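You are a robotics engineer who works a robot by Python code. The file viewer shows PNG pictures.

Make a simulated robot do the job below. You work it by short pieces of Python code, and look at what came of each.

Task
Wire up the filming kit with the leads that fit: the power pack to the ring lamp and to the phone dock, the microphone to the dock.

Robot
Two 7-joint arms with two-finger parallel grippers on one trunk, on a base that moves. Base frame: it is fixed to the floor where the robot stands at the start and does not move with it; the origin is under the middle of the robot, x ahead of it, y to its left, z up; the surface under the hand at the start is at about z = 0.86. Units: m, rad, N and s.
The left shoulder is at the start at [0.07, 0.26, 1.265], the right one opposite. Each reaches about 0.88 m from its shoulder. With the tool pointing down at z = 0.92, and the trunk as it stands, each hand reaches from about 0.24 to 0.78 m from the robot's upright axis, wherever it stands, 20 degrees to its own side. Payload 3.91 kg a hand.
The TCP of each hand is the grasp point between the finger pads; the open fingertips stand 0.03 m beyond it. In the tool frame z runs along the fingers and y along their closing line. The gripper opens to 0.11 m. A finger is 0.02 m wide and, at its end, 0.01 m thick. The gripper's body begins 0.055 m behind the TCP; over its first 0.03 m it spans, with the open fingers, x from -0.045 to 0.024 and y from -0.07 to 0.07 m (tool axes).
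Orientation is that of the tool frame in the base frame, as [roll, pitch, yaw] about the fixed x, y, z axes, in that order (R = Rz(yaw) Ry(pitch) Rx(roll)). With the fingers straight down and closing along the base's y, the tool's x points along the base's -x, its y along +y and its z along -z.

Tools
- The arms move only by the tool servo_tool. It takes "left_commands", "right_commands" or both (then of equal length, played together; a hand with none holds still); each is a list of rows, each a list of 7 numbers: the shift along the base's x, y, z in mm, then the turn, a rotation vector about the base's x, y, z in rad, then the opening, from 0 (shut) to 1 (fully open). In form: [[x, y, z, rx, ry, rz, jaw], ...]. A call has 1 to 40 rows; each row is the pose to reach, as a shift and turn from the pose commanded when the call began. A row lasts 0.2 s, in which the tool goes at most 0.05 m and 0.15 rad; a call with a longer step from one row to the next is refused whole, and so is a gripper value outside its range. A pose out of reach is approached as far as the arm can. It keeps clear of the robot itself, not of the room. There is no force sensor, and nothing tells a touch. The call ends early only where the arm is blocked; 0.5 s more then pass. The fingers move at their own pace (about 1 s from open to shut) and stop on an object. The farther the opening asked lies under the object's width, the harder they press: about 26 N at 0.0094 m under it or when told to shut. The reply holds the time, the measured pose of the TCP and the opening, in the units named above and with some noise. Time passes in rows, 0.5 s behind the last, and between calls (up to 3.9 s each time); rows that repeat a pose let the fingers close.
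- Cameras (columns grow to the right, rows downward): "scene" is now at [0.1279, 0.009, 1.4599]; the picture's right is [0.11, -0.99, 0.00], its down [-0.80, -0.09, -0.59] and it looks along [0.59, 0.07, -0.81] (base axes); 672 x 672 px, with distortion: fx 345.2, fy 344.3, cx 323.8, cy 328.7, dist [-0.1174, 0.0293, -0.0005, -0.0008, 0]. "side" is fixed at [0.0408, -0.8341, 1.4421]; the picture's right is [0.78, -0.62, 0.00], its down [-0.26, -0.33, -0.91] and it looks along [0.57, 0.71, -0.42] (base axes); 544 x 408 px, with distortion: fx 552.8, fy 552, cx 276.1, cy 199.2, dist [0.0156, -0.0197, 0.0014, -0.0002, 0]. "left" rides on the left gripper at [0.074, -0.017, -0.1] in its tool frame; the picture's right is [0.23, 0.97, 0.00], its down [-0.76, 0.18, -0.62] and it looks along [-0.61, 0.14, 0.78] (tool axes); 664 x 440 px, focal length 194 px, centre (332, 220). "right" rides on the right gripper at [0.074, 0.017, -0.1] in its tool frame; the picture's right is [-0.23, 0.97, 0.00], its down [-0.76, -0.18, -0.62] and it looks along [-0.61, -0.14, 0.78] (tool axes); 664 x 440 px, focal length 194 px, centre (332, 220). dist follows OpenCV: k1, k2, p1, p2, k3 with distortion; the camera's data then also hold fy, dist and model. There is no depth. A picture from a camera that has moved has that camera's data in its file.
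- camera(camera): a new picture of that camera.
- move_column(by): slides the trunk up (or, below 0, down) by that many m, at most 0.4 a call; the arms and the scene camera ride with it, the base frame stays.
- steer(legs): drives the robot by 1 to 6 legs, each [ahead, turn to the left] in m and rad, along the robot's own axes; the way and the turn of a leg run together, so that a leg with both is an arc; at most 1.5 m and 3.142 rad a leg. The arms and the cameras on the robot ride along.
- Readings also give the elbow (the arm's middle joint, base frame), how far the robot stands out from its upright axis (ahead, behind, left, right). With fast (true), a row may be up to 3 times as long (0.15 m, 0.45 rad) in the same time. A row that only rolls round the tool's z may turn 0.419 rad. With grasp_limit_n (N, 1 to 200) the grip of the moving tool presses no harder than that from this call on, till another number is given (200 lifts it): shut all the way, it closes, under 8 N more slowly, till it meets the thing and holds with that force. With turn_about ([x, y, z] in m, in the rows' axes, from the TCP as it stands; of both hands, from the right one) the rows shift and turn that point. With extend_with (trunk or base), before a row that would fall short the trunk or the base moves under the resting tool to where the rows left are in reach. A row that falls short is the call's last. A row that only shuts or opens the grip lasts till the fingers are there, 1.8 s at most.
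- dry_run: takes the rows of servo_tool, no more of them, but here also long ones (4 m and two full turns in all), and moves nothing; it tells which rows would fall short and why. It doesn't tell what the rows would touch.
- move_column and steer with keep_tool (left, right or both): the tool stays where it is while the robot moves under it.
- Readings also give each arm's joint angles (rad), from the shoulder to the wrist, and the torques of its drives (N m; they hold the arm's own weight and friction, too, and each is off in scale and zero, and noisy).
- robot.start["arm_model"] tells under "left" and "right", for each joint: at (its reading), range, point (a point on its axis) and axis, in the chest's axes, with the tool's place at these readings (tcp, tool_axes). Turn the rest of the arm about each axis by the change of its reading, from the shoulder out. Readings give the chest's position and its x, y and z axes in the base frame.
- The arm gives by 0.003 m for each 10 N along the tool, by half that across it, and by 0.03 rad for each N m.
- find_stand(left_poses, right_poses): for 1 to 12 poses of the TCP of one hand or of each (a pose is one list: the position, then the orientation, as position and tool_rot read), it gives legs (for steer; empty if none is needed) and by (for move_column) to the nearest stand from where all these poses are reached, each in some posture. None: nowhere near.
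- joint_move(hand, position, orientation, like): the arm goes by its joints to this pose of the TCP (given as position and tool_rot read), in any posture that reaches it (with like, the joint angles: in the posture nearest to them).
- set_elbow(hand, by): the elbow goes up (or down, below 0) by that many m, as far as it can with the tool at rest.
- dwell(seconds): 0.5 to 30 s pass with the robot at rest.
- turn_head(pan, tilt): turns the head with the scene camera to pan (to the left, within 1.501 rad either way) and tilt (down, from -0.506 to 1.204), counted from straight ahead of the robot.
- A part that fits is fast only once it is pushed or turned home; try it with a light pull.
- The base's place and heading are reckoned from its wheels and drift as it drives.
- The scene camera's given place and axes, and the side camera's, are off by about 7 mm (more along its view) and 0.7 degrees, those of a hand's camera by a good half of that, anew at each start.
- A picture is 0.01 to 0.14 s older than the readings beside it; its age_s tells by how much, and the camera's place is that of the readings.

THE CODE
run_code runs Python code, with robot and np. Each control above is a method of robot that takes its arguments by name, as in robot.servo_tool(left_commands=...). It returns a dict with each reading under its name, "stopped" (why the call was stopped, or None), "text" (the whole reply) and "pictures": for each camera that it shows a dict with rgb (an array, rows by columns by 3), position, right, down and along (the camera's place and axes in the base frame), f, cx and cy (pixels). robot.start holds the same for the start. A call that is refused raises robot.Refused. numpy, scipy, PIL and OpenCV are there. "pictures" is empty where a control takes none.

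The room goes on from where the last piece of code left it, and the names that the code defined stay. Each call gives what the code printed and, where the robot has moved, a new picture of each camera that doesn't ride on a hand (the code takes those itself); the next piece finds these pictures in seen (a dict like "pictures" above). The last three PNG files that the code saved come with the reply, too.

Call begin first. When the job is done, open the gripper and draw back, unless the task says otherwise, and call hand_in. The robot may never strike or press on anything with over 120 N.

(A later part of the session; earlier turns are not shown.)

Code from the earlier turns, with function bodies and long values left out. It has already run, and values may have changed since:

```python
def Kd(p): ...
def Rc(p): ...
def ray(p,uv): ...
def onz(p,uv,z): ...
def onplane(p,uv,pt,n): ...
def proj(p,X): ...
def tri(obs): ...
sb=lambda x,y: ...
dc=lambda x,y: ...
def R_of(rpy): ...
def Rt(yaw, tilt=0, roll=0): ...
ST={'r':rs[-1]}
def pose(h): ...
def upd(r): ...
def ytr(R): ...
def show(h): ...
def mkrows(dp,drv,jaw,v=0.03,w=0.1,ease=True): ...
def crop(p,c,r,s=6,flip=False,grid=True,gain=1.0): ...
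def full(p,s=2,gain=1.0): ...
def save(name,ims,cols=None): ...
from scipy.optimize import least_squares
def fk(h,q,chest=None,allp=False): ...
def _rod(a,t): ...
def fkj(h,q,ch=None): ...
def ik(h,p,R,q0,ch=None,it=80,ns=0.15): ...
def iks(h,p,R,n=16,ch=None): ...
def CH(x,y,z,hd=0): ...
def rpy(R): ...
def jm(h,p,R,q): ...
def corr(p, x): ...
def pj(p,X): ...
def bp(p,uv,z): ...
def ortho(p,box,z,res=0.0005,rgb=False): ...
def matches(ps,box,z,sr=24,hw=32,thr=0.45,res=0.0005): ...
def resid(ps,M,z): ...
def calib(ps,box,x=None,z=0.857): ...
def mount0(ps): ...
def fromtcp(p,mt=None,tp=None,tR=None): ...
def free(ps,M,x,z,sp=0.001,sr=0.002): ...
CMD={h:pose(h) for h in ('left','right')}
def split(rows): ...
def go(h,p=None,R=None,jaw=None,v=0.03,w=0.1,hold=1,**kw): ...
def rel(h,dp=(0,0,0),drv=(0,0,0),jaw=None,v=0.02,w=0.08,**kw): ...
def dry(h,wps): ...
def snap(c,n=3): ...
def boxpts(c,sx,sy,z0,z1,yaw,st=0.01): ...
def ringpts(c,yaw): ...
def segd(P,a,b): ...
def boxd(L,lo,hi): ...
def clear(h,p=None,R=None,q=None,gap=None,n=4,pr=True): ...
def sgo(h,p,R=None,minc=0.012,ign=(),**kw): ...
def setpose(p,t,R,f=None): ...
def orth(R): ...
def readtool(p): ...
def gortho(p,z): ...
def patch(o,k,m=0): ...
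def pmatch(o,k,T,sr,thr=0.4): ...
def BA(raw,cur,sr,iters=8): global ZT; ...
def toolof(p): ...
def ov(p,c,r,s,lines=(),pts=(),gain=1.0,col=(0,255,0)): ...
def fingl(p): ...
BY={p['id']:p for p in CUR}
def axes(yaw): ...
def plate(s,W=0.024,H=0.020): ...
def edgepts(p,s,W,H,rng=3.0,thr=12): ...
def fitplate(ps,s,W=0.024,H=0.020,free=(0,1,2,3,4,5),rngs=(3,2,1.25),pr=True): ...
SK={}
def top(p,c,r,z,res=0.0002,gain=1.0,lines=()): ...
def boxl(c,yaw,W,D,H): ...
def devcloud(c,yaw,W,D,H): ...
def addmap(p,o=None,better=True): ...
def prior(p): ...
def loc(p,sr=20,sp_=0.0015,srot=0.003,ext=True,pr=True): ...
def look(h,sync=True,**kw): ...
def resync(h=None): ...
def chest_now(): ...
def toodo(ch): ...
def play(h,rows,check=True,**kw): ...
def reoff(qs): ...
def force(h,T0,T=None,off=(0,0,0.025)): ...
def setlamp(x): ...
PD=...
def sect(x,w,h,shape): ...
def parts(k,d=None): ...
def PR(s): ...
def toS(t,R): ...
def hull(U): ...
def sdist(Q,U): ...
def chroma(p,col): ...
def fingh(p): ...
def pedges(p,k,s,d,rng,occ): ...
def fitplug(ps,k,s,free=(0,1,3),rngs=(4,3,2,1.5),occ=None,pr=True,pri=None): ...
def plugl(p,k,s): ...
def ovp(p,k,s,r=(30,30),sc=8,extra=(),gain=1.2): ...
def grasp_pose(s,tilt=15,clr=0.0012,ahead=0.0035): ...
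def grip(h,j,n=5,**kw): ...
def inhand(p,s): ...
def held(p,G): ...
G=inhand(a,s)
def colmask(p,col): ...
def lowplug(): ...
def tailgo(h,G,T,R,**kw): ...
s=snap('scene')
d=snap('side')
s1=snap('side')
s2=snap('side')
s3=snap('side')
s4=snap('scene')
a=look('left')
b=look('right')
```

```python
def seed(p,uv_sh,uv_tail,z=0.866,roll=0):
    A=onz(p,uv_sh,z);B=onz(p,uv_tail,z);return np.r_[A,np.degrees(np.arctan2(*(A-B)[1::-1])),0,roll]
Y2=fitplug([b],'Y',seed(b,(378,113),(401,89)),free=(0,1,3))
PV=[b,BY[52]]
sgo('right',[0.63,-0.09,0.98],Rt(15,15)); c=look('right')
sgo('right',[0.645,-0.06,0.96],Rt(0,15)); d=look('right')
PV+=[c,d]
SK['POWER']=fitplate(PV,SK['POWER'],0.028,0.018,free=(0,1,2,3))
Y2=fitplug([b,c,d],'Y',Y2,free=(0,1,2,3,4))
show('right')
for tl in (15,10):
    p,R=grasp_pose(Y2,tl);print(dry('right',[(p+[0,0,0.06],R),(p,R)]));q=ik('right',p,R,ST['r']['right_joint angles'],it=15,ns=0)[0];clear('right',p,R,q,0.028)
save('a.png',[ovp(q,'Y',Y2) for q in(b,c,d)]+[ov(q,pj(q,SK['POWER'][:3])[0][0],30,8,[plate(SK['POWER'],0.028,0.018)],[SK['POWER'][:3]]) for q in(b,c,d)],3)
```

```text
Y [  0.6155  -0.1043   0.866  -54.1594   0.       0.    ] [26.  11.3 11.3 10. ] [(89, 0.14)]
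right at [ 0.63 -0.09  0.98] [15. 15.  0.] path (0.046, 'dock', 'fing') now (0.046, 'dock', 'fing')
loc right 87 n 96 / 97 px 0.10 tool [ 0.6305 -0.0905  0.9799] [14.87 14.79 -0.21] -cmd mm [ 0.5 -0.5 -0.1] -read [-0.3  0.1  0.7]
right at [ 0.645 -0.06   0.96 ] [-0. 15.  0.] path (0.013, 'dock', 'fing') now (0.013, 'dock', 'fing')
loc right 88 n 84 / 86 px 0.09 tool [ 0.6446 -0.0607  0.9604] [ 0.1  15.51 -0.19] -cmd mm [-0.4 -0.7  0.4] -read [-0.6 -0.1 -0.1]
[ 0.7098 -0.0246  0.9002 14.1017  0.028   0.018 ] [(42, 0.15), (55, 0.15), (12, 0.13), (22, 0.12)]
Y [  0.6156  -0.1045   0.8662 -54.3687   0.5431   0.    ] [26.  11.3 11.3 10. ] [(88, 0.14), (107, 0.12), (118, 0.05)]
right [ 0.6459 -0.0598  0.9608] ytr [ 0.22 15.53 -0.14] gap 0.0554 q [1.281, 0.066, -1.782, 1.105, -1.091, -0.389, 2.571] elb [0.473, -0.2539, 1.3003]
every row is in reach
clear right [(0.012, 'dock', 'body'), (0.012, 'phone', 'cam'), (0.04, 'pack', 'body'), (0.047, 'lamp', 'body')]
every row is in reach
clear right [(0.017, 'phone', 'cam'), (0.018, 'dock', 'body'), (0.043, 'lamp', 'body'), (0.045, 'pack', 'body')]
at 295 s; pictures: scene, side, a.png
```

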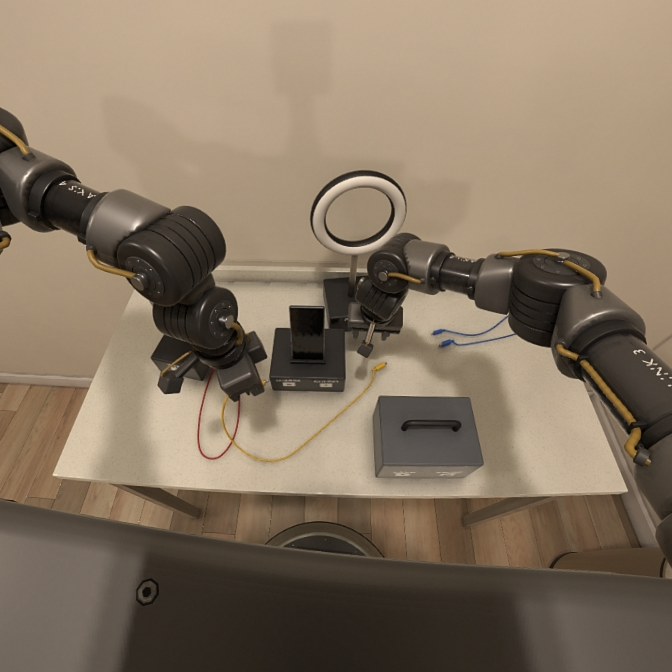

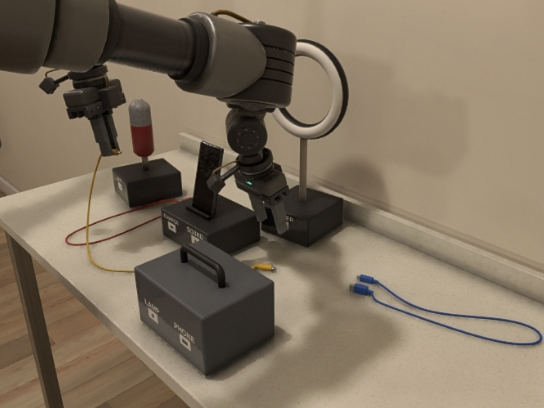

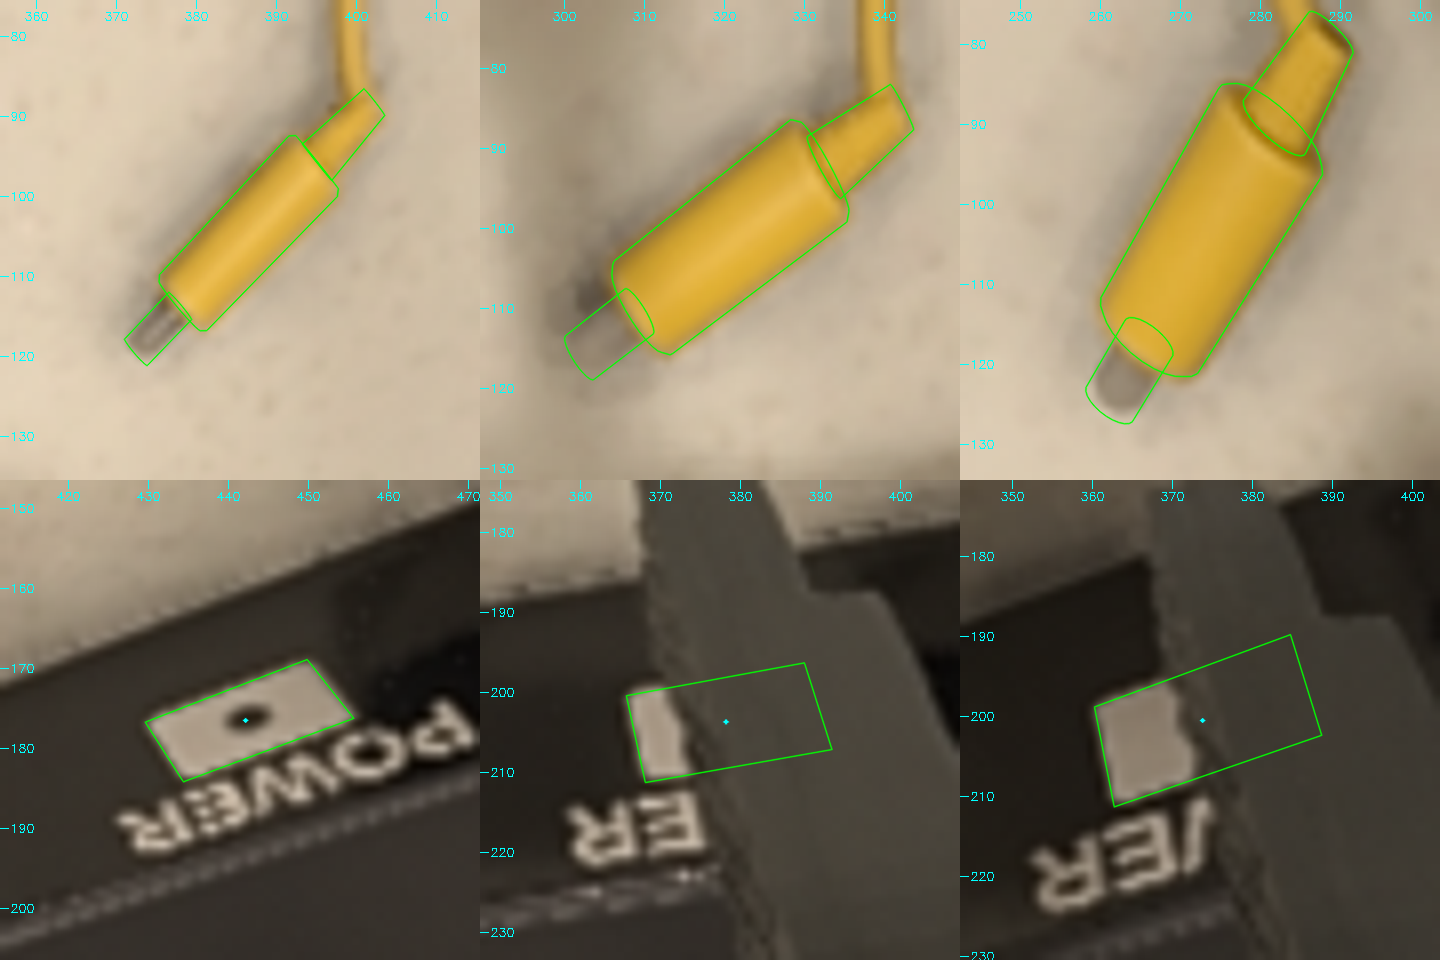

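```python
PV=[b,BY[52]]
sgo('right',[0.665,-0.05,0.985],Rt(10,8),jaw=0.3); PV.append(look('right'))
sgo('right',[0.675,-0.085,0.95],Rt(25,12),jaw=0.0); PV.append(look('right'))
SK['POWER']=fitplate(PV,SK['POWER'],0.028,0.018,free=(0,1,2,3))
save('b.png',[ov(q,pj(q,SK['POWER'][:3])[0][0],30,8,[plate(SK['POWER'],0.028,0.018)],[SK['POWER'][:3]]) for q in PV],2)
p,R=grasp_pose(Y2,10)
sgo('right',[0.63,-0.11,0.97],Rt(-10,10),jaw=0.25)
sgo('right',p+[0,0,0.04],R); a=look('right'); show('right')
Y2=fitplug([b,c,d,a],'Y',Y2,free=(0,1,2,3,4))
save('a.png',full(a))
```

```text
right at [ 0.665 -0.05   0.985] [10.  8.  0.] path (0.015, 'dock', 'fing') now (0.029, 'dock', 'fing')
loc right 89 n 122 / 123 px 0.10 tool [ 0.665  -0.0489  0.9855] [9.76 7.62 0.18] -cmd mm [0.  1.1 0.5] -read [-0.5 -0.9  1.2]
right at [ 0.675 -0.085  0.95 ] [25. 12.  0.] path (0.029, 'lamp', 'fing') now (0.03, 'lamp', 'fing')
loc right 90 n 110 / 111 px 0.08 tool [ 0.6753 -0.086   0.9492] [25.17 12.13  0.16] -cmd mm [ 0.3 -1.  -0.8] -read [ 0.1 -1.  -0.4]
[ 0.7098 -0.0246  0.9003 14.1634  0.028   0.018 ] [(42, 0.15), (55, 0.15), (26, 0.12), (56, 0.11)]
right at [ 0.63 -0.11  0.97] [-10.  10.   0.] path (0.045, 'lamp', 'fing') now (0.073, 'lamp', 'fing')
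Traceback (most recent call last):
  File "code49", line 9, in <module>
    sgo('right',p+[0,0,0.04],R); a=look('right'); show('right')
    ~~~^^^^^^^^^^^^^^^^^^^^^^^^
  File "code19", line 12, in sgo
    r=go(h,p,R,**kw); o=[x for x in clear(h,pr=False) if x[1] not in ign]
  File "code16", line 25, in go
    return play(h,rows+[rows[-1]]*hold,**kw)
  File "code27", line 44, in play
    if 'every row is in reach' not in t: raise RuntimeError('dry: '+t)
                                         ^^^^^^^^^^^^^^^^^^^^^^^^^^^^^
RuntimeError: dry: right hand would fall short: row 8, 9, 10, 11, 12 (row 8: joint 5, 7 at its end (1 is at the shoulder); short by 0.004 m and 0.052 rad; another posture of the arm reaches the last pose; with extend_with the robot looks for a place from which the rows are in reach)
at 301 s; pictures: scene, side, b.png
```

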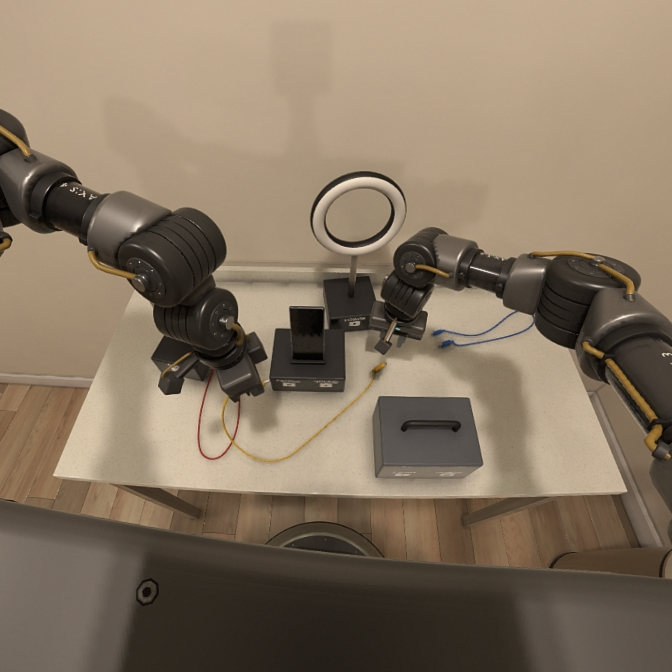

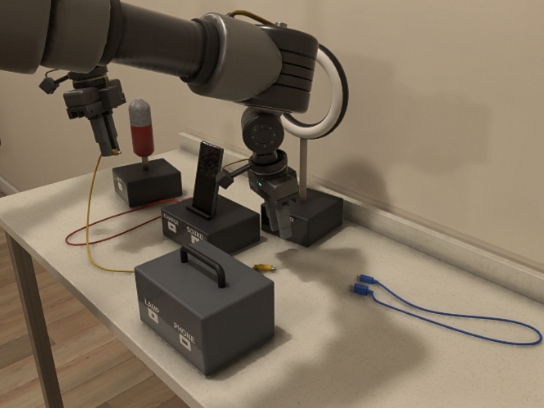

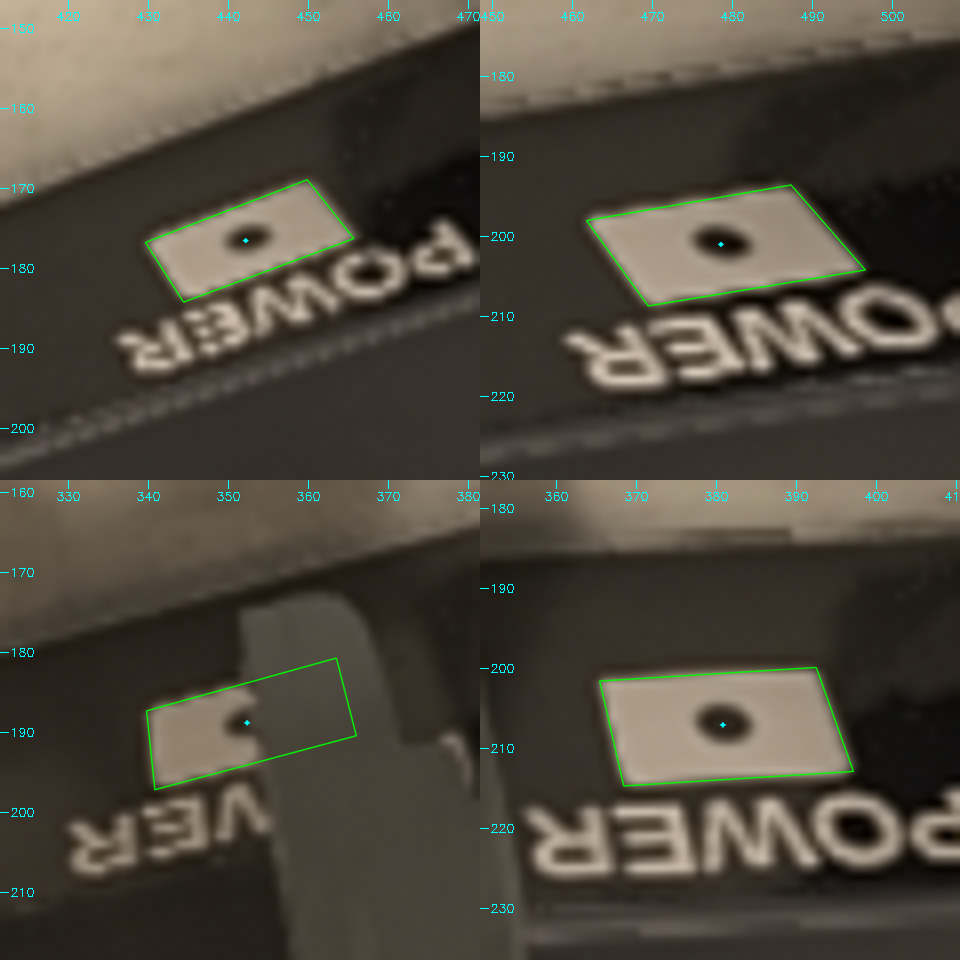

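```python
cen=Y2[:3]-axes(Y2[3])[0]*0.014
s_=np.r_[cen+axes(-24)[0]*0.013,-24,0,0]
p,R=grasp_pose(s_,6,clr=0.002,ahead=0.002)
sgo('right',p+[0,0,0.03],R,jaw=0.32); a=look('right'); show('right')
sgo('right',p,R,v=0.008); a=look('right',sync=False)
play('right',[[0,0,0,0,0,0,j] for j in(0.27,0.22,0.18,0.14,0.1,0.05,0,0,0)],check=False); b=look('right',sync=False);print(b['gap'])
s=fitplug([b],'Y',s_,free=(0,1,3))
save('a.png',[ovp(a,'Y',Y2,(50,40),6),ovp(b,'Y',s,(50,40),6)])
```

```text
right at [ 0.6055 -0.0923  0.9226] [-24.   6.   0.] path (0.041, 'dock', 'body') now (0.041, 'dock', 'body')
loc right 91 n 63 / 64 px 0.07 tool [ 0.6056 -0.0911  0.9231] [-23.83   5.94  -0.13] -cmd mm [0.1 1.2 0.5] -read [-0.5  1.3  1.3]
right [ 0.6062 -0.0923  0.9214] ytr [-23.59   5.96  -0.09] gap 0.035 q [1.189, 0.089, -1.7, 1.033, -1.208, -0.346, 2.906] elb [0.4609, -0.2638, 1.269]
right at [ 0.6055 -0.0923  0.8926] [-24.   6.   0.] path (0.013, 'dock', 'body') now (0.013, 'dock', 'body')
loc right 92 n 50 / 52 px 0.08 tool [ 0.6047 -0.093   0.8922] [-24.21   5.93  -0.19] -cmd mm [-0.8 -0.6 -0.4] -read [-0.  -0.4  0.6]
loc right 93 n 43 / 45 px 0.07 tool [ 0.6046 -0.0927  0.8929] [-24.2    6.08  -0.12] -cmd mm [-0.9 -0.3  0.3] -read [-1.1 -0.1  0.5]
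0.0108
Y [  0.6213  -0.0991   0.8662 -23.5069   0.       0.    ] [26.  11.3 11.3 10. ] [(25, 0.06)]
at 306 s; pictures: scene, side, a.png
```

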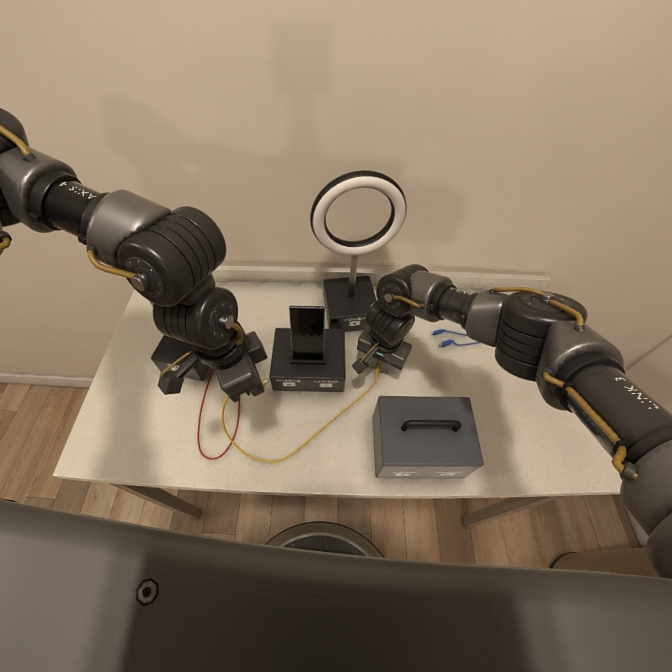

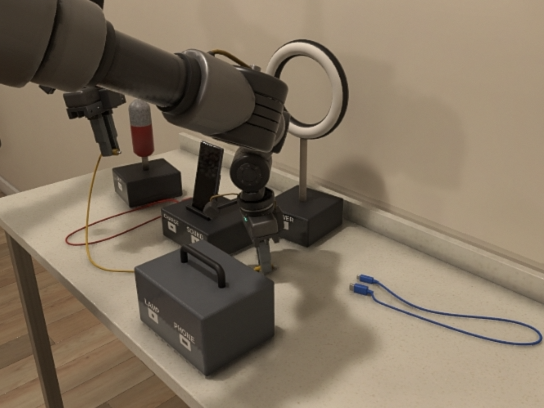

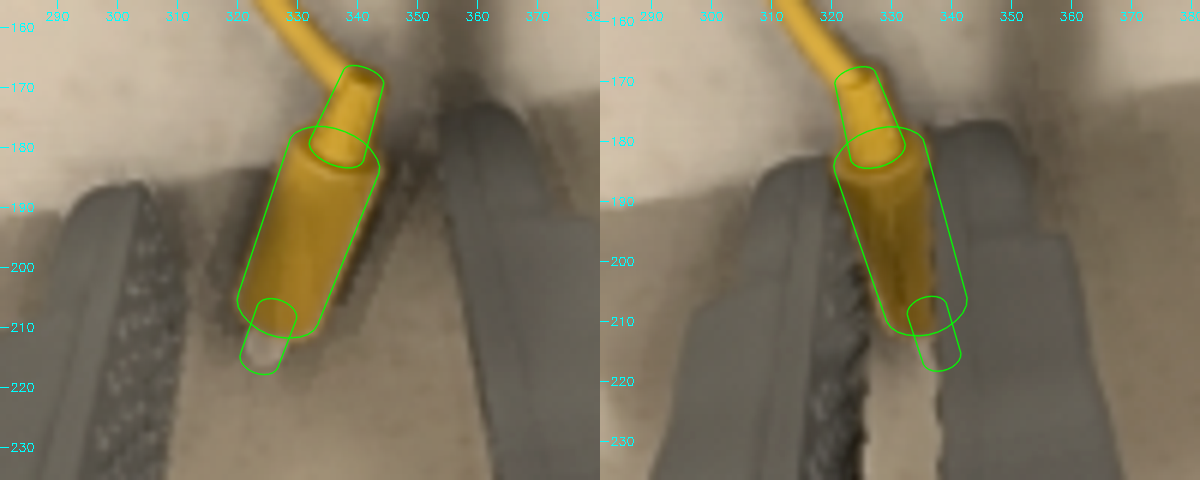

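```python
GL=G; GR=inhand(b,s); print(GR)
def toolfor(G,s):
    R=PR(s)@G[1].T;return np.array(s[:3])-R@G[0],R
def sock_s(sk,back,roll=0,dl=0,dz=0):
    n_,l_,u_=axes(sk[3]);return np.r_[sk[:3]-n_*back+l_*dl+u_*dz,sk[3],0,roll]
def err(q,G,sk,k):
    s=held(q,G);n_,l_,u_=axes(sk[3]);tip=s[:3]+PR(s)[:,0]*PD[k]['pin'][0];B=np.array([n_,l_,u_])
    return B@(tip-sk[:3])*1000,B@(s[:3]-sk[:3])*1000,np.array([s[3]-sk[3],s[4],s[5]])
def align(h,G,sk,k,back,its=5,tol=0.25,roll=0,dl=0,dz=0,atol=0.6):
    tp,tR=toolfor(G,sock_s(sk,back,roll,dl,dz))
    for i in range(its):
        q=look(h,pr=False);e=err(q,G,sk,k);print(' n',q['n'],'tip',e[0].round(2),'sh',e[1].round(2),'ang',e[2].round(2))
        if q['n']<6: raise RuntimeError('no loc')
        if abs(e[0][1]-dl*1000)<tol and abs(e[0][2]-dz*1000)<tol and abs(e[1][0]+back*1000)<1.0 and np.abs(e[2][:2]).max()<atol or i==its-1: break
        go(h,tp,tR,v=0.004,hold=2)
    return q
def sview(q,G,sk,k,r=(45,38),sc=7):
    s=held(q,G);return ov(q,pj(q,s[:3])[0][0],r,sc,plugl(q,k,s)+[plate(sk,0.028,0.018)],[sk[:3]],gain=1.3)
sgo('right',CMD['right'][0]+[0,0,0.05],v=0.01,minc=0.008)
sk=SK['POWER']
sgo('right',*toolfor(GR,sock_s(sk,0.045,dz=0.03,dl=-0.015)),v=0.012); q0=look('right')
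sgo('right',*toolfor(GR,sock_s(sk,0.019)),v=0.008,ign=('lamp',),minc=0.003); clear('right')
q=align('right',GR,sk,'Y',0.017)
x=fitplate([q],sk,0.028,0.018,free=(1,2))
save('a.png',[sview(q0,GR,sk,'Y'),sview(q,GR,sk,'Y')])
```

```text
(array([-0.0149,  0.001 ,  0.0284]), array([[-0.9943,  0.0118, -0.1059],
       [ 0.0121,  0.9999, -0.0021],
       [ 0.1059, -0.0034, -0.9944]]))
right at [ 0.6055 -0.0923  0.9426] [-24.   6.   0.] path (0.036, 'dock', 'body') now (0.054, 'phone', 'body')
right at [ 0.6527 -0.0553  0.957 ] [13.47  6.08 -0.12] path (0.033, 'phone', 'body') now (0.033, 'phone', 'body')
loc right 94 n 109 / 109 px 0.09 tool [ 0.6524 -0.0562  0.9568] [13.14  6.11 -0.09] -cmd mm [-0.3 -0.9 -0.2] -read [-0.3 -0.5  0.5]
right at [ 0.6742 -0.0344  0.927 ] [13.47  6.08 -0.12] path (0.017, 'dock', 'fing') now (0.017, 'dock', 'fing')
clear right [(0.017, 'dock', 'fing'), (0.019, 'phone', 'body'), (0.023, 'lamp', 'fing'), (0.049, 'ring', 'fore')]
 n 90 tip [-9.86 -0.33  0.13] sh [-18.86  -0.34   0.07] ang [0.1  0.4  0.18]
 n 93 tip [-7.66  0.75  0.62] sh [-16.66   0.73   0.65] ang [ 0.14 -0.17 -0.28]
 n 93 tip [-8.33 -0.86 -0.65] sh [-17.33  -0.79  -0.62] ang [-0.39 -0.18  0.27]
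 n 91 tip [-7.88  0.02 -0.22] sh [-16.88  -0.    -0.18] ang [ 0.11 -0.27 -0.22]
[ 0.7098 -0.0238  0.9001 14.1634  0.028   0.018 ] [(22, 0.17)]
at 316 s; pictures: scene, side, a.png
```

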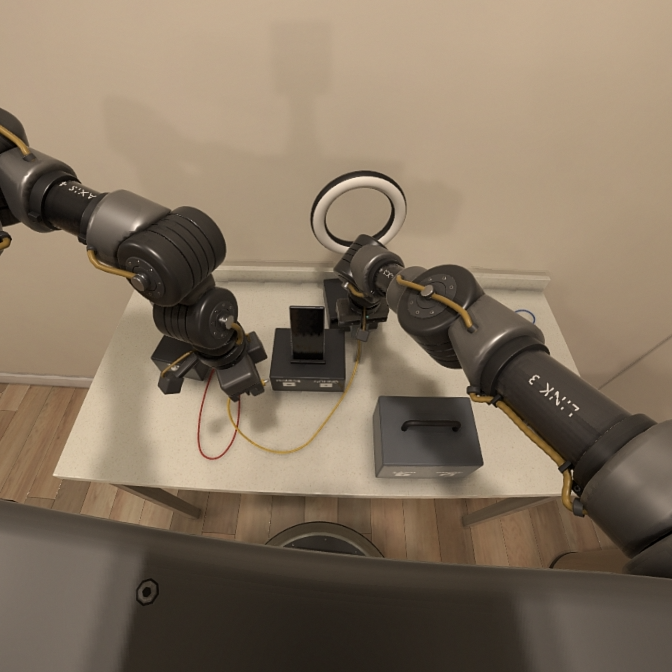

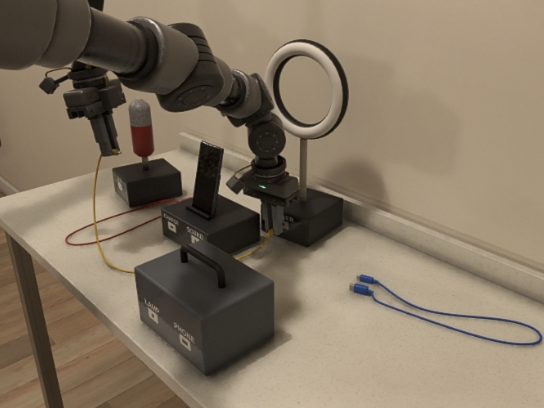

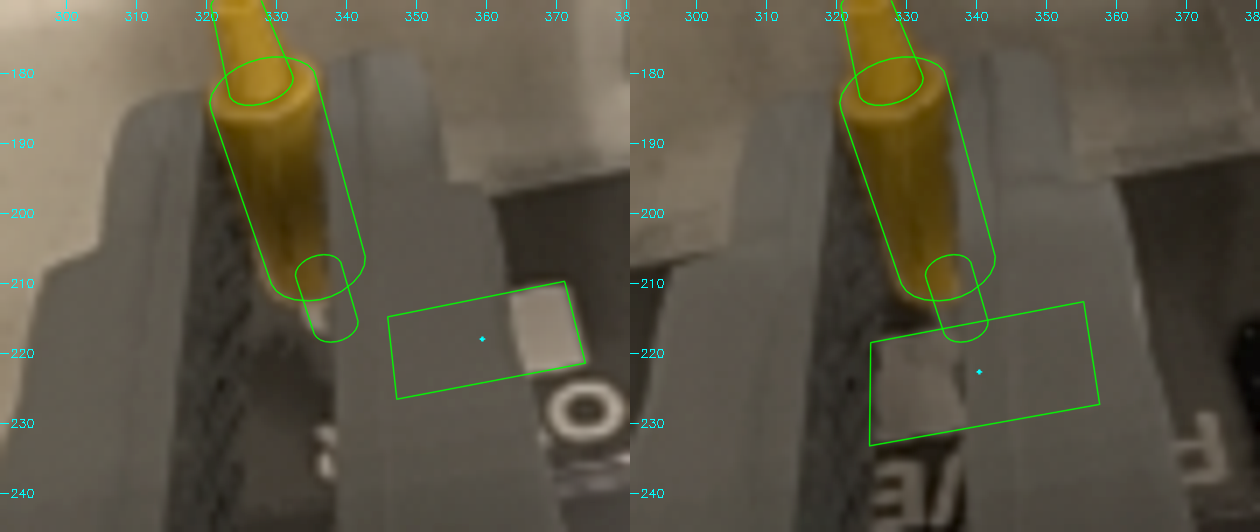

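```python
def torq(h,n=4):
    T=[np.array(ST['r'][h+'_joint torques'])]
    for i in range(n-1): T.append(np.array(upd(robot.dwell(seconds=0.5))[h+'_joint torques']))
    return np.mean(T,0)
def step(h,G,sk,k,d,T0,dl=0,dz=0,v=0.001):
    n_,l_,u_=axes(sk[3]);B=np.array([n_,l_,u_])
    rel(h,n_*d+l_*dl+u_*dz,v=v);q=look(h,sync=False,pr=False);e=err(q,G,sk,k)
    ec=err(CMD[h],G,sk,k);F=B@force(h,T0,torq(h,2))
    print(' tip',e[0].round(2),'sh %.2f'%e[1][0],'cmd tip',ec[0].round(2),'ang',e[2].round(1),'F',F.round(1),'n',q['n']);return q,e,F
q=align('right',GR,sk,'Y',0.0115,its=4,tol=0.35); T0=torq('right')
for i in range(3):
    q,e,F=step('right',GR,sk,'Y',0.002,T0)
    if F[0]>5: break
save('a.png',[sview(q,GR,sk,'Y')])
```

```text
n 91 tip [-7.87  0.01 -0.22] sh [-16.87  -0.01  -0.18] ang [ 0.11 -0.27 -0.22]
 n 95 tip [-2.37  0.4  -0.13] sh [-11.37   0.4   -0.17] ang [0.01 0.27 0.22]
 n 94 tip [-2.36 -0.3   0.63] sh [-11.36  -0.3    0.59] ang [ 0.02  0.2  -0.26]
 n 99 tip [-2.91 -0.26  0.02] sh [-11.91  -0.27   0.06] ang [ 0.03 -0.3  -0.19]
 tip [-0.21 -0.34  0.23] sh -9.21 cmd tip [-0.91 -0.26  0.02] ang [-0.  -0.2  0.2] F [-0.3 -0.3  0.2] n 91
 tip [-0.18 -0.31 -0.12] sh -9.18 cmd tip [ 1.09 -0.26  0.02] ang [-0.  -0.2  0.2] F [ 0.3 -0.2 -0.9] n 91
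 tip [0.82 0.59 0.11] sh -8.18 cmd tip [ 3.09 -0.26  0.02] ang [ 0.1 -0.3  0.3] F [ 0.5 -1.5  1.6] n 90
at 324 s; pictures: scene, side, a.png
```

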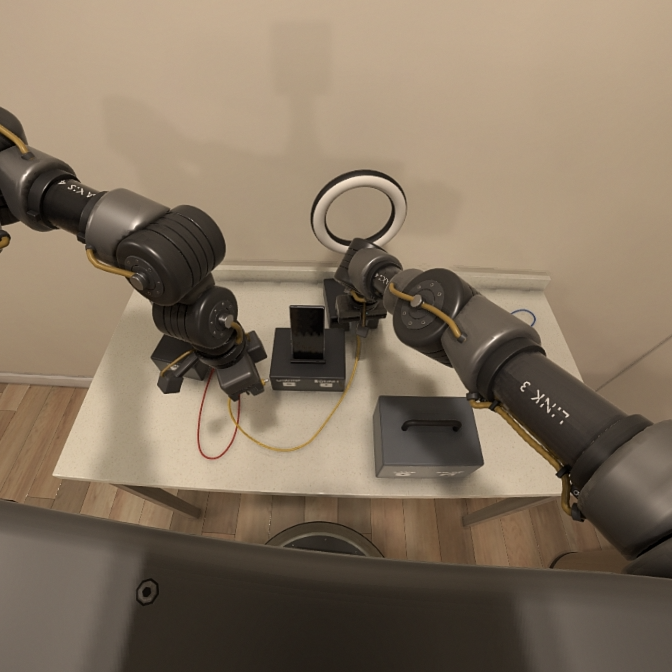

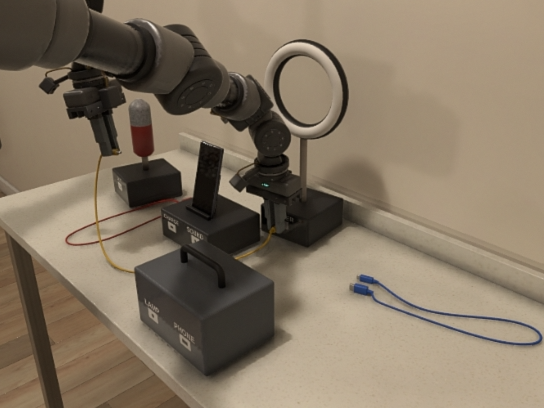

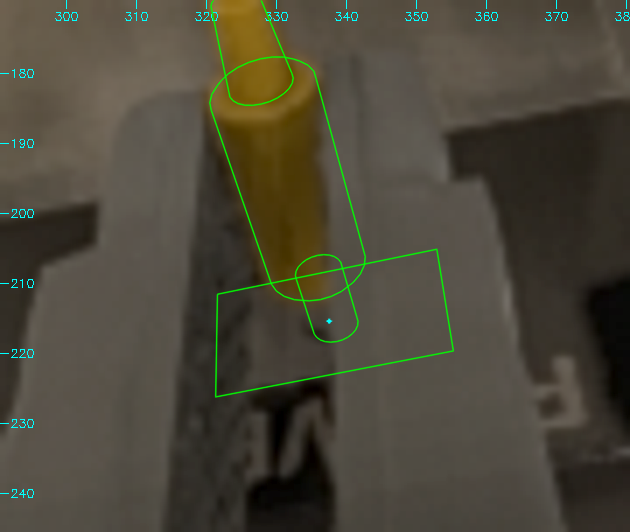

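```python
for i in range(4):
    q,e,F=step('right',GR,sk,'Y',0.002,T0)
    if F[0]>6.5 or e[1][0]>-0.5: break
x=fitplate([q],sk,0.028,0.018,free=(0,))
save('a.png',[sview(q,GR,sk,'Y')])
```

```text
Traceback (most recent call last):
  File "code52", line 8, in step
    rel(h,n_*d+l_*dl+u_*dz,v=v);q=look(h,sync=False,pr=False);e=err(q,G,sk,k)
    ~~~^^^^^^^^^^^^^^^^^^^^^^^^
  File "code16", line 27, in rel
    p0,Ra=CMD[h]; return go(h,p0+np.array(dp,float),Rot.from_rotvec(drv).as_matrix()@Ra,jaw,v,w,**kw)
                         ~~^^^^^^^^^^^^^^^^^^^^^^^^^^^^^^^^^^^^^^^^^^^^^^^^^^^^^^^^^^^^^^^^^^^^^^^^^^
  File "code16", line 25, in go
    return play(h,rows+[rows[-1]]*hold,**kw)
  File "code27", line 44, in play
    if 'every row is in reach' not in t: raise RuntimeError('dry: '+t)
                                         ^^^^^^^^^^^^^^^^^^^^^^^^^^^^^
RuntimeError: dry: right hand would fall short: row 1, 2, 3 (row 1: joint 3 at its end (1 is at the shoulder); short by 0.003 m and 0.0 rad; another posture of the arm reaches the last pose; with extend_with the robot looks for a place from which the rows are in reach)
at 324 s; pictures: scene, side
```

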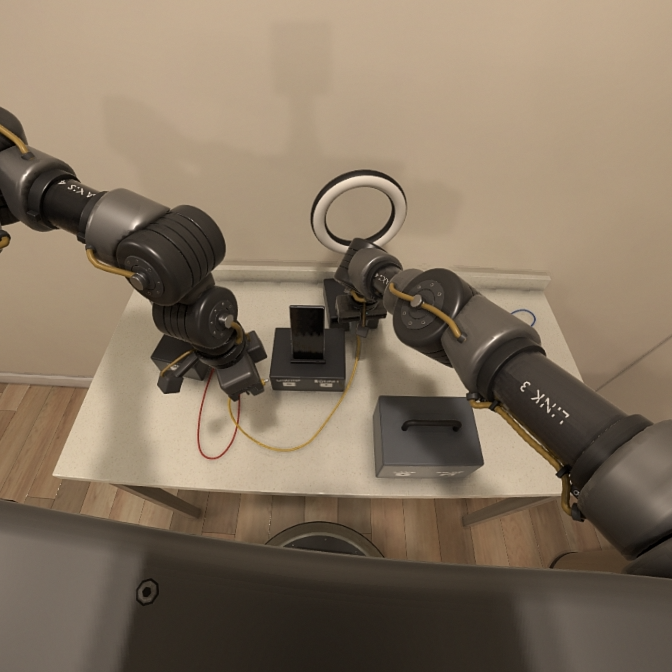

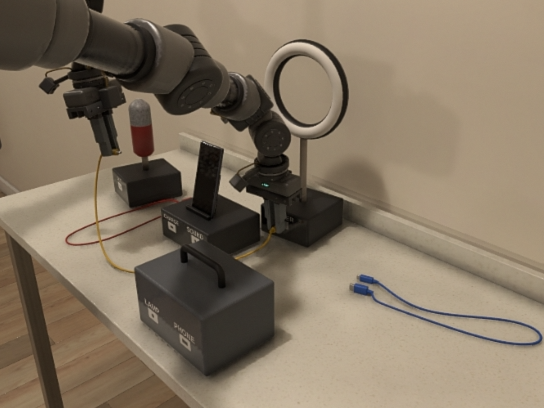

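```python
show('right')
n_,l_,u_=axes(sk[3])
rel('right',-n_*0.018,v=0.004)
r=upd(robot.steer(legs=[[0.06,0.0]],keep_tool='right')); print(r['robot x, y, heading'],r['chest position']); resync()
a=look('left',sr=30,sp_=0.01,srot=0.01);b=look('right',sr=30,sp_=0.01,srot=0.01);reoff([q for q in(a,b) if q['n']>8])
show('right');clear('right');clear('left')
print(dry('right',[toolfor(GR,sock_s(sk,0.01)),toolfor(GR,sock_s(sk,-0.015))]))
q=align('right',GR,sk,'Y',0.0125,its=5,tol=0.35); T0=torq('right')
save('a.png',[sview(q,GR,sk,'Y')])
```

```text
right [ 0.6845 -0.0297  0.9267] ytr [13.69  5.9   0.2 ] gap 0.0108 q [1.253, -0.339, -2.55, 0.325, -0.791, 0.567, 2.44] elb [0.4368, -0.1199, 1.2777]
[0.1017, -0.0037, 0.003] [0.0995, -0.0015, 1.4132]
loc left 106 n 63 / 63 px 0.07 tool [0.4766 0.1456 1.1091] [-60.05  10.27  -0.03] -cmd mm [ 0.8  2.  -0.5] -read [ 0.5  0.7 -0.1]
loc right 107 n 94 / 96 px 0.09 tool [ 0.6687 -0.0364  0.9275] [13.46  5.94  0.06] -cmd mm [ 0.6 -0.4  0.9] -read [ 0.2 -0.6  1.1]
offs [0.0001 0.0014 0.    ] -0.1534916404391917
right [ 0.6682 -0.0359  0.9266] ytr [13.63  5.96  0.15] gap 0.0108 q [1.353, -0.068, -2.129, 1.035, -0.932, -0.012, 2.524] elb [0.5324, -0.2097, 1.3151]
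clear right [(0.018, 'dock', 'fing'), (0.02, 'phone', 'body'), (0.029, 'lamp', 'fing'), (0.053, 'ring', 'fore')]
clear left [(0.101, 'phone', 'body'), (0.15, 'dock', 'fing'), (0.16, 'mic', 'body'), (0.192, 'ring', 'body')]
every row is in reach
 n 93 tip [-15.96  -0.55   0.42] sh [-24.96  -0.55   0.44] ang [-0.01 -0.13  0.18]
 n 103 tip [-3.09 -0.17 -0.82] sh [-12.09  -0.16  -0.79] ang [-0.03 -0.21  0.21]
 n 103 tip [-3.05 -0.14  0.24] sh [-12.05  -0.14   0.2 ] ang [-0.01  0.23 -0.37]
at 332 s; pictures: scene, side, a.png
```

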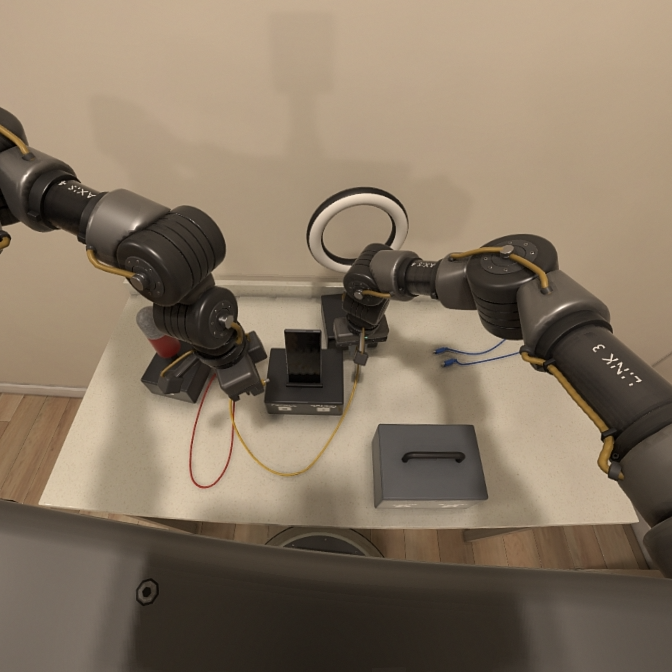

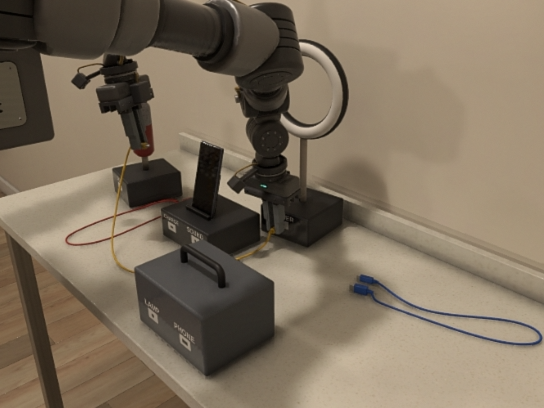

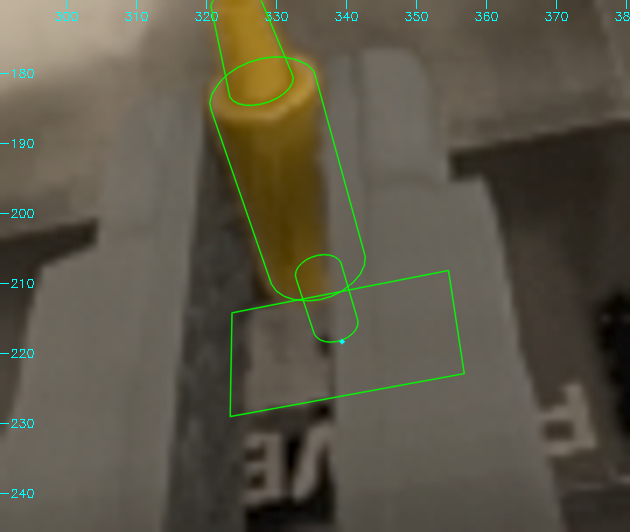

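```python
for i in range(8):
    q,e,F=step('right',GR,sk,'Y',0.002,T0)
    if F[0]>6.5 or e[1][0]>-0.5: break
x=fitplate([q],sk,0.028,0.018,free=(0,))
save('a.png',[sview(q,GR,sk,'Y')])
```

```text
tip [-1.28  0.87  0.  ] sh -10.28 cmd tip [-1.05 -0.14  0.24] ang [-0.   0.2 -0.3] F [-0.1 -0.1  0.3] n 105
 tip [0.86 0.71 0.14] sh -8.14 cmd tip [ 0.95 -0.14  0.24] ang [-0.   0.2 -0.3] F [ 0.9 -0.3 -0.6] n 98
 tip [2.06 0.69 0.13] sh -6.94 cmd tip [ 2.95 -0.14  0.24] ang [ 0.   0.1 -0.3] F [ 2.6 -0.2 -0.7] n 98
 tip [2.88 0.67 0.14] sh -6.12 cmd tip [ 4.95 -0.14  0.24] ang [ 0.1  0.  -0.4] F [ 4.3 -0.6 -0.7] n 98
 tip [3.79 0.67 0.14] sh -5.21 cmd tip [ 6.95 -0.14  0.24] ang [ 0.1 -0.1 -0.3] F [ 5.4 -0.7 -0.4] n 99
 tip [4.62 0.65 0.14] sh -4.38 cmd tip [ 8.95 -0.14  0.24] ang [ 0.1 -0.3 -0.3] F [ 7.7 -0.9 -1.1] n 100
[ 0.7102 -0.0246  0.9003 14.1634  0.028   0.018 ] [(10, 0.09)]
at 339 s; pictures: scene, side, a.png
```

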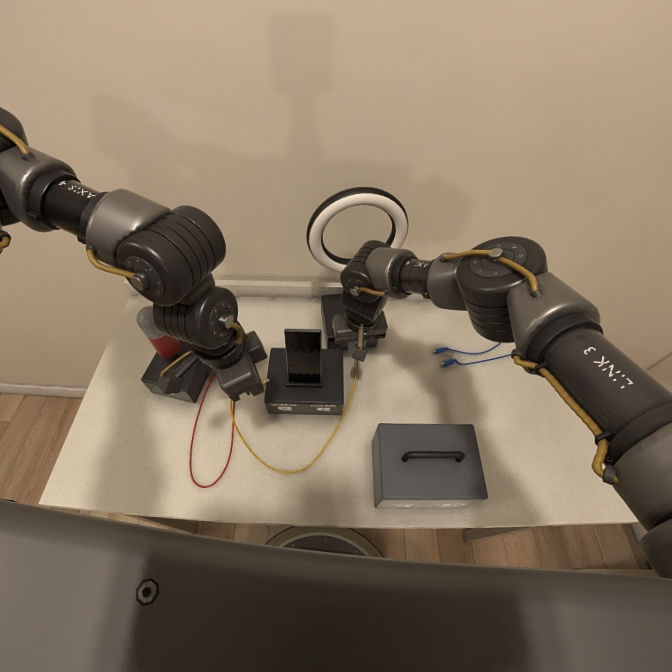

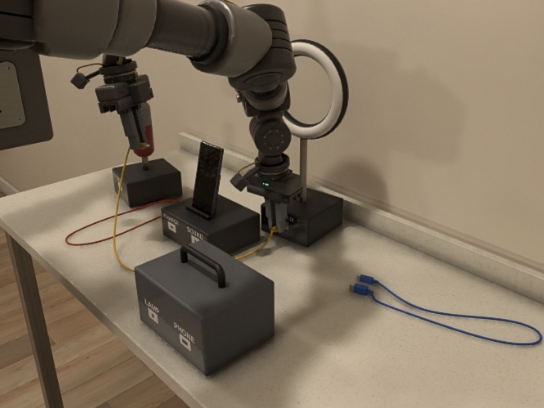

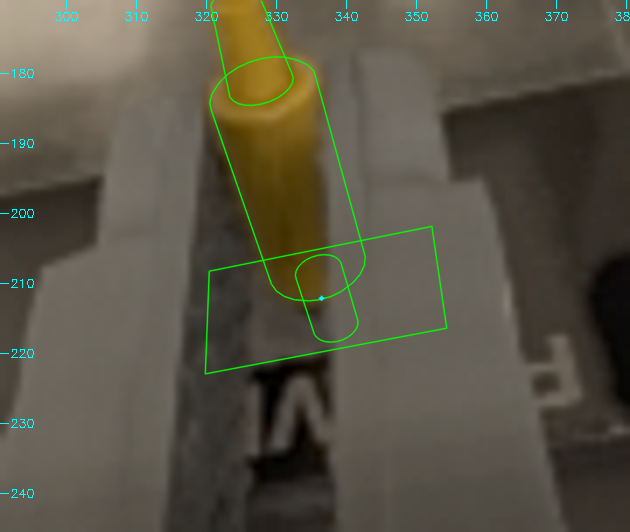

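```python
def refitG(q,G,k,free=(0,2),pr=True):
    # free: indices of (along, lateral, up, yaw, pitch, roll) in the plug's own frame
    s0=held(q,G);R0_=PR(s0);occ=fingh(q);x=np.zeros(6);free=list(free);d=np.array(PD[k]['d']);xs=np.array([1e-3]*3+[2.]*3)
    mk=lambda y:toS(s0[:3]+R0_@y[:3],R0_@PR(np.r_[0,0,0,y[3:]]))
    for rng in(3,2,1.5):
        e=pedges(q,k,mk(x),d,rng,occ)
        def f(v):
            y=x.copy();y[free]=v;s=mk(y);Ps=[P@PR(s).T+s[:3] for P in parts(k)[:2]]
            return np.concatenate([sdist(hull(pj(q,Ps[j])[0]),e[e[:,0]==j,1:]) for j in(0,1)]+[(y/xs*0.05)[free]])
        o=least_squares(f,x[free],loss='soft_l1',f_scale=0.3,x_scale=xs[free]);x[free]=o.x
    if pr: print('  in-hand shift',(x[:3]*1000).round(2),x[3:].round(1),len(e),np.median(np.abs(o.fun)).round(2))
    return inhand(q,mk(x))
qs=[BY[i] for i in sorted(BY) if BY[i]['cam']=='right'][-8:]
for z in qs: 
    print(z['id'],end=''); refitG(z,GR,'Y',(0,1))
refitG(q,GR,'Y',(0,1,4))
d=snap('side',5)
save('a.png',[crop(z,(335,200),(25,35),10,gain=1.6) for z in(qs[1],qs[4],qs[-1])]);save('b.png',crop(d,(282,222),(35,28),14,gain=1.6))
```

```text
109  in-hand shift [0.2  0.08 0.  ] [0. 0. 0.] 26 0.17
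110  in-hand shift [0.04 0.04 0.  ] [0. 0. 0.] 24 0.15
111  in-hand shift [ 0.08 -0.02  0.  ] [0. 0. 0.] 25 0.19
112  in-hand shift [0.03 0.   0.  ] [0. 0. 0.] 25 0.11
113  in-hand shift [0.05 0.05 0.  ] [0. 0. 0.] 24 0.16
114  in-hand shift [ 0.03 -0.    0.  ] [0. 0. 0.] 25 0.13
115  in-hand shift [-0.02  0.03  0.  ] [0. 0. 0.] 24 0.16
116  in-hand shift [0.13 0.02 0.  ] [0. 0. 0.] 25 0.1
  in-hand shift [ 0.38 -0.13  0.  ] [0.  2.9 0. ] 27 0.11
at 339 s; pictures: a.png, b.png
```

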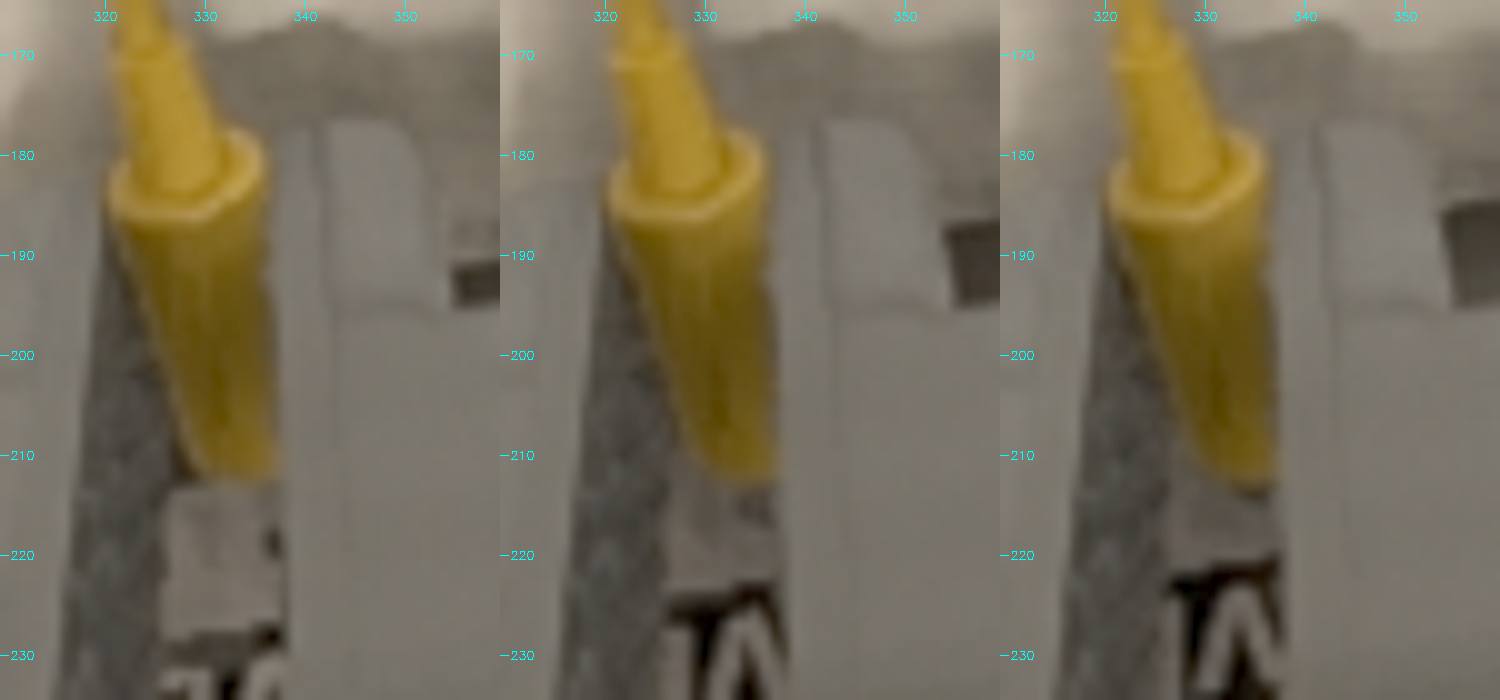

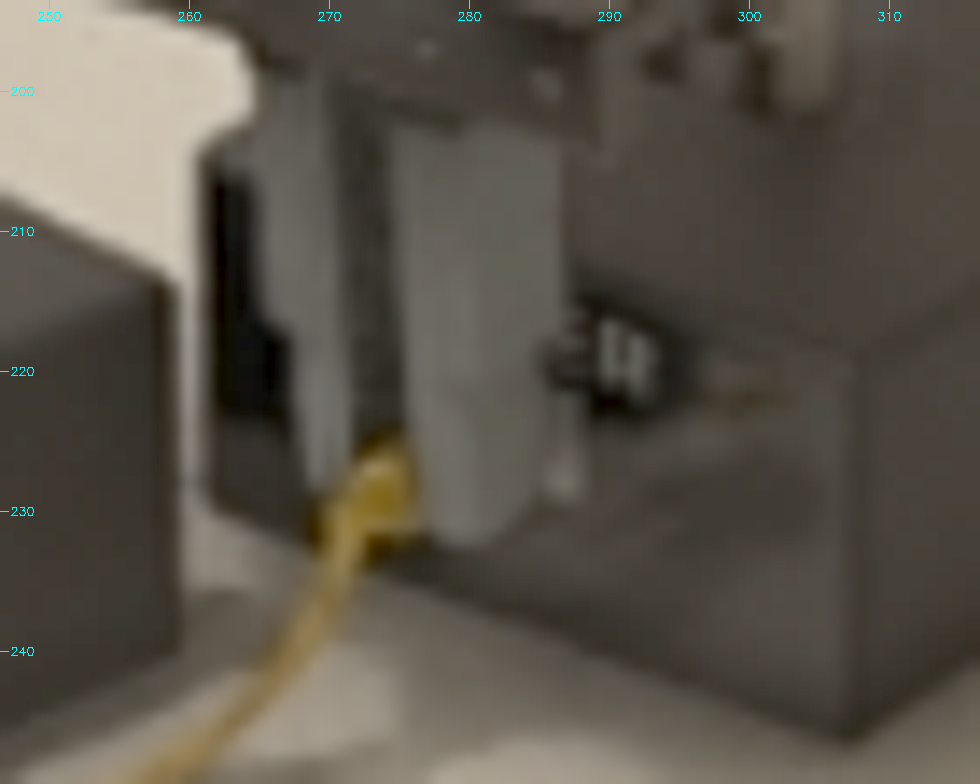

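```python
for i in range(4):
    q,e,F=step('right',GR,sk,'Y',0.0015,T0)
    x=fitplate([q],sk,0.028,0.018,free=(0,))
    if F[0]>15 or e[1][0]>-0.3 or x[0]-sk[0]>0.0015: break
refitG(q,GR,'Y',(0,1))
save('a.png',[sview(q,GR,sk,'Y'),ov(q,(332,200),(150,60),3,boxl(sk,sk[3],0.128,0.14,0.07),gain=1.5)],1)
```

```text
tip [5.31 0.64 0.14] sh -3.69 cmd tip [10.45 -0.14  0.24] ang [ 0.1 -0.4 -0.3] F [ 9.3 -1.3 -0.9] n 102
[ 0.7101 -0.0246  0.9003 14.1634  0.028   0.018 ] [(10, 0.17)]
 tip [7.67 0.61 0.11] sh -1.33 cmd tip [11.95 -0.14  0.24] ang [ 0.1 -0.3 -0.3] F [ 7.9 -1.2  0.3] n 102
[ 0.7102 -0.0246  0.9003 14.1634  0.028   0.018 ] [(10, 0.18)]
 tip [9.23 0.59 0.1 ] sh 0.23 cmd tip [13.45 -0.14  0.24] ang [ 0.1 -0.3 -0.3] F [ 7.9 -1.  -0.3] n 104
[ 0.7102 -0.0246  0.9003 14.1634  0.028   0.018 ] [(10, 0.12)]
  in-hand shift [-0.01  0.    0.  ] [0. 0. 0.] 25 0.11
at 343 s; pictures: scene, side, a.png
```

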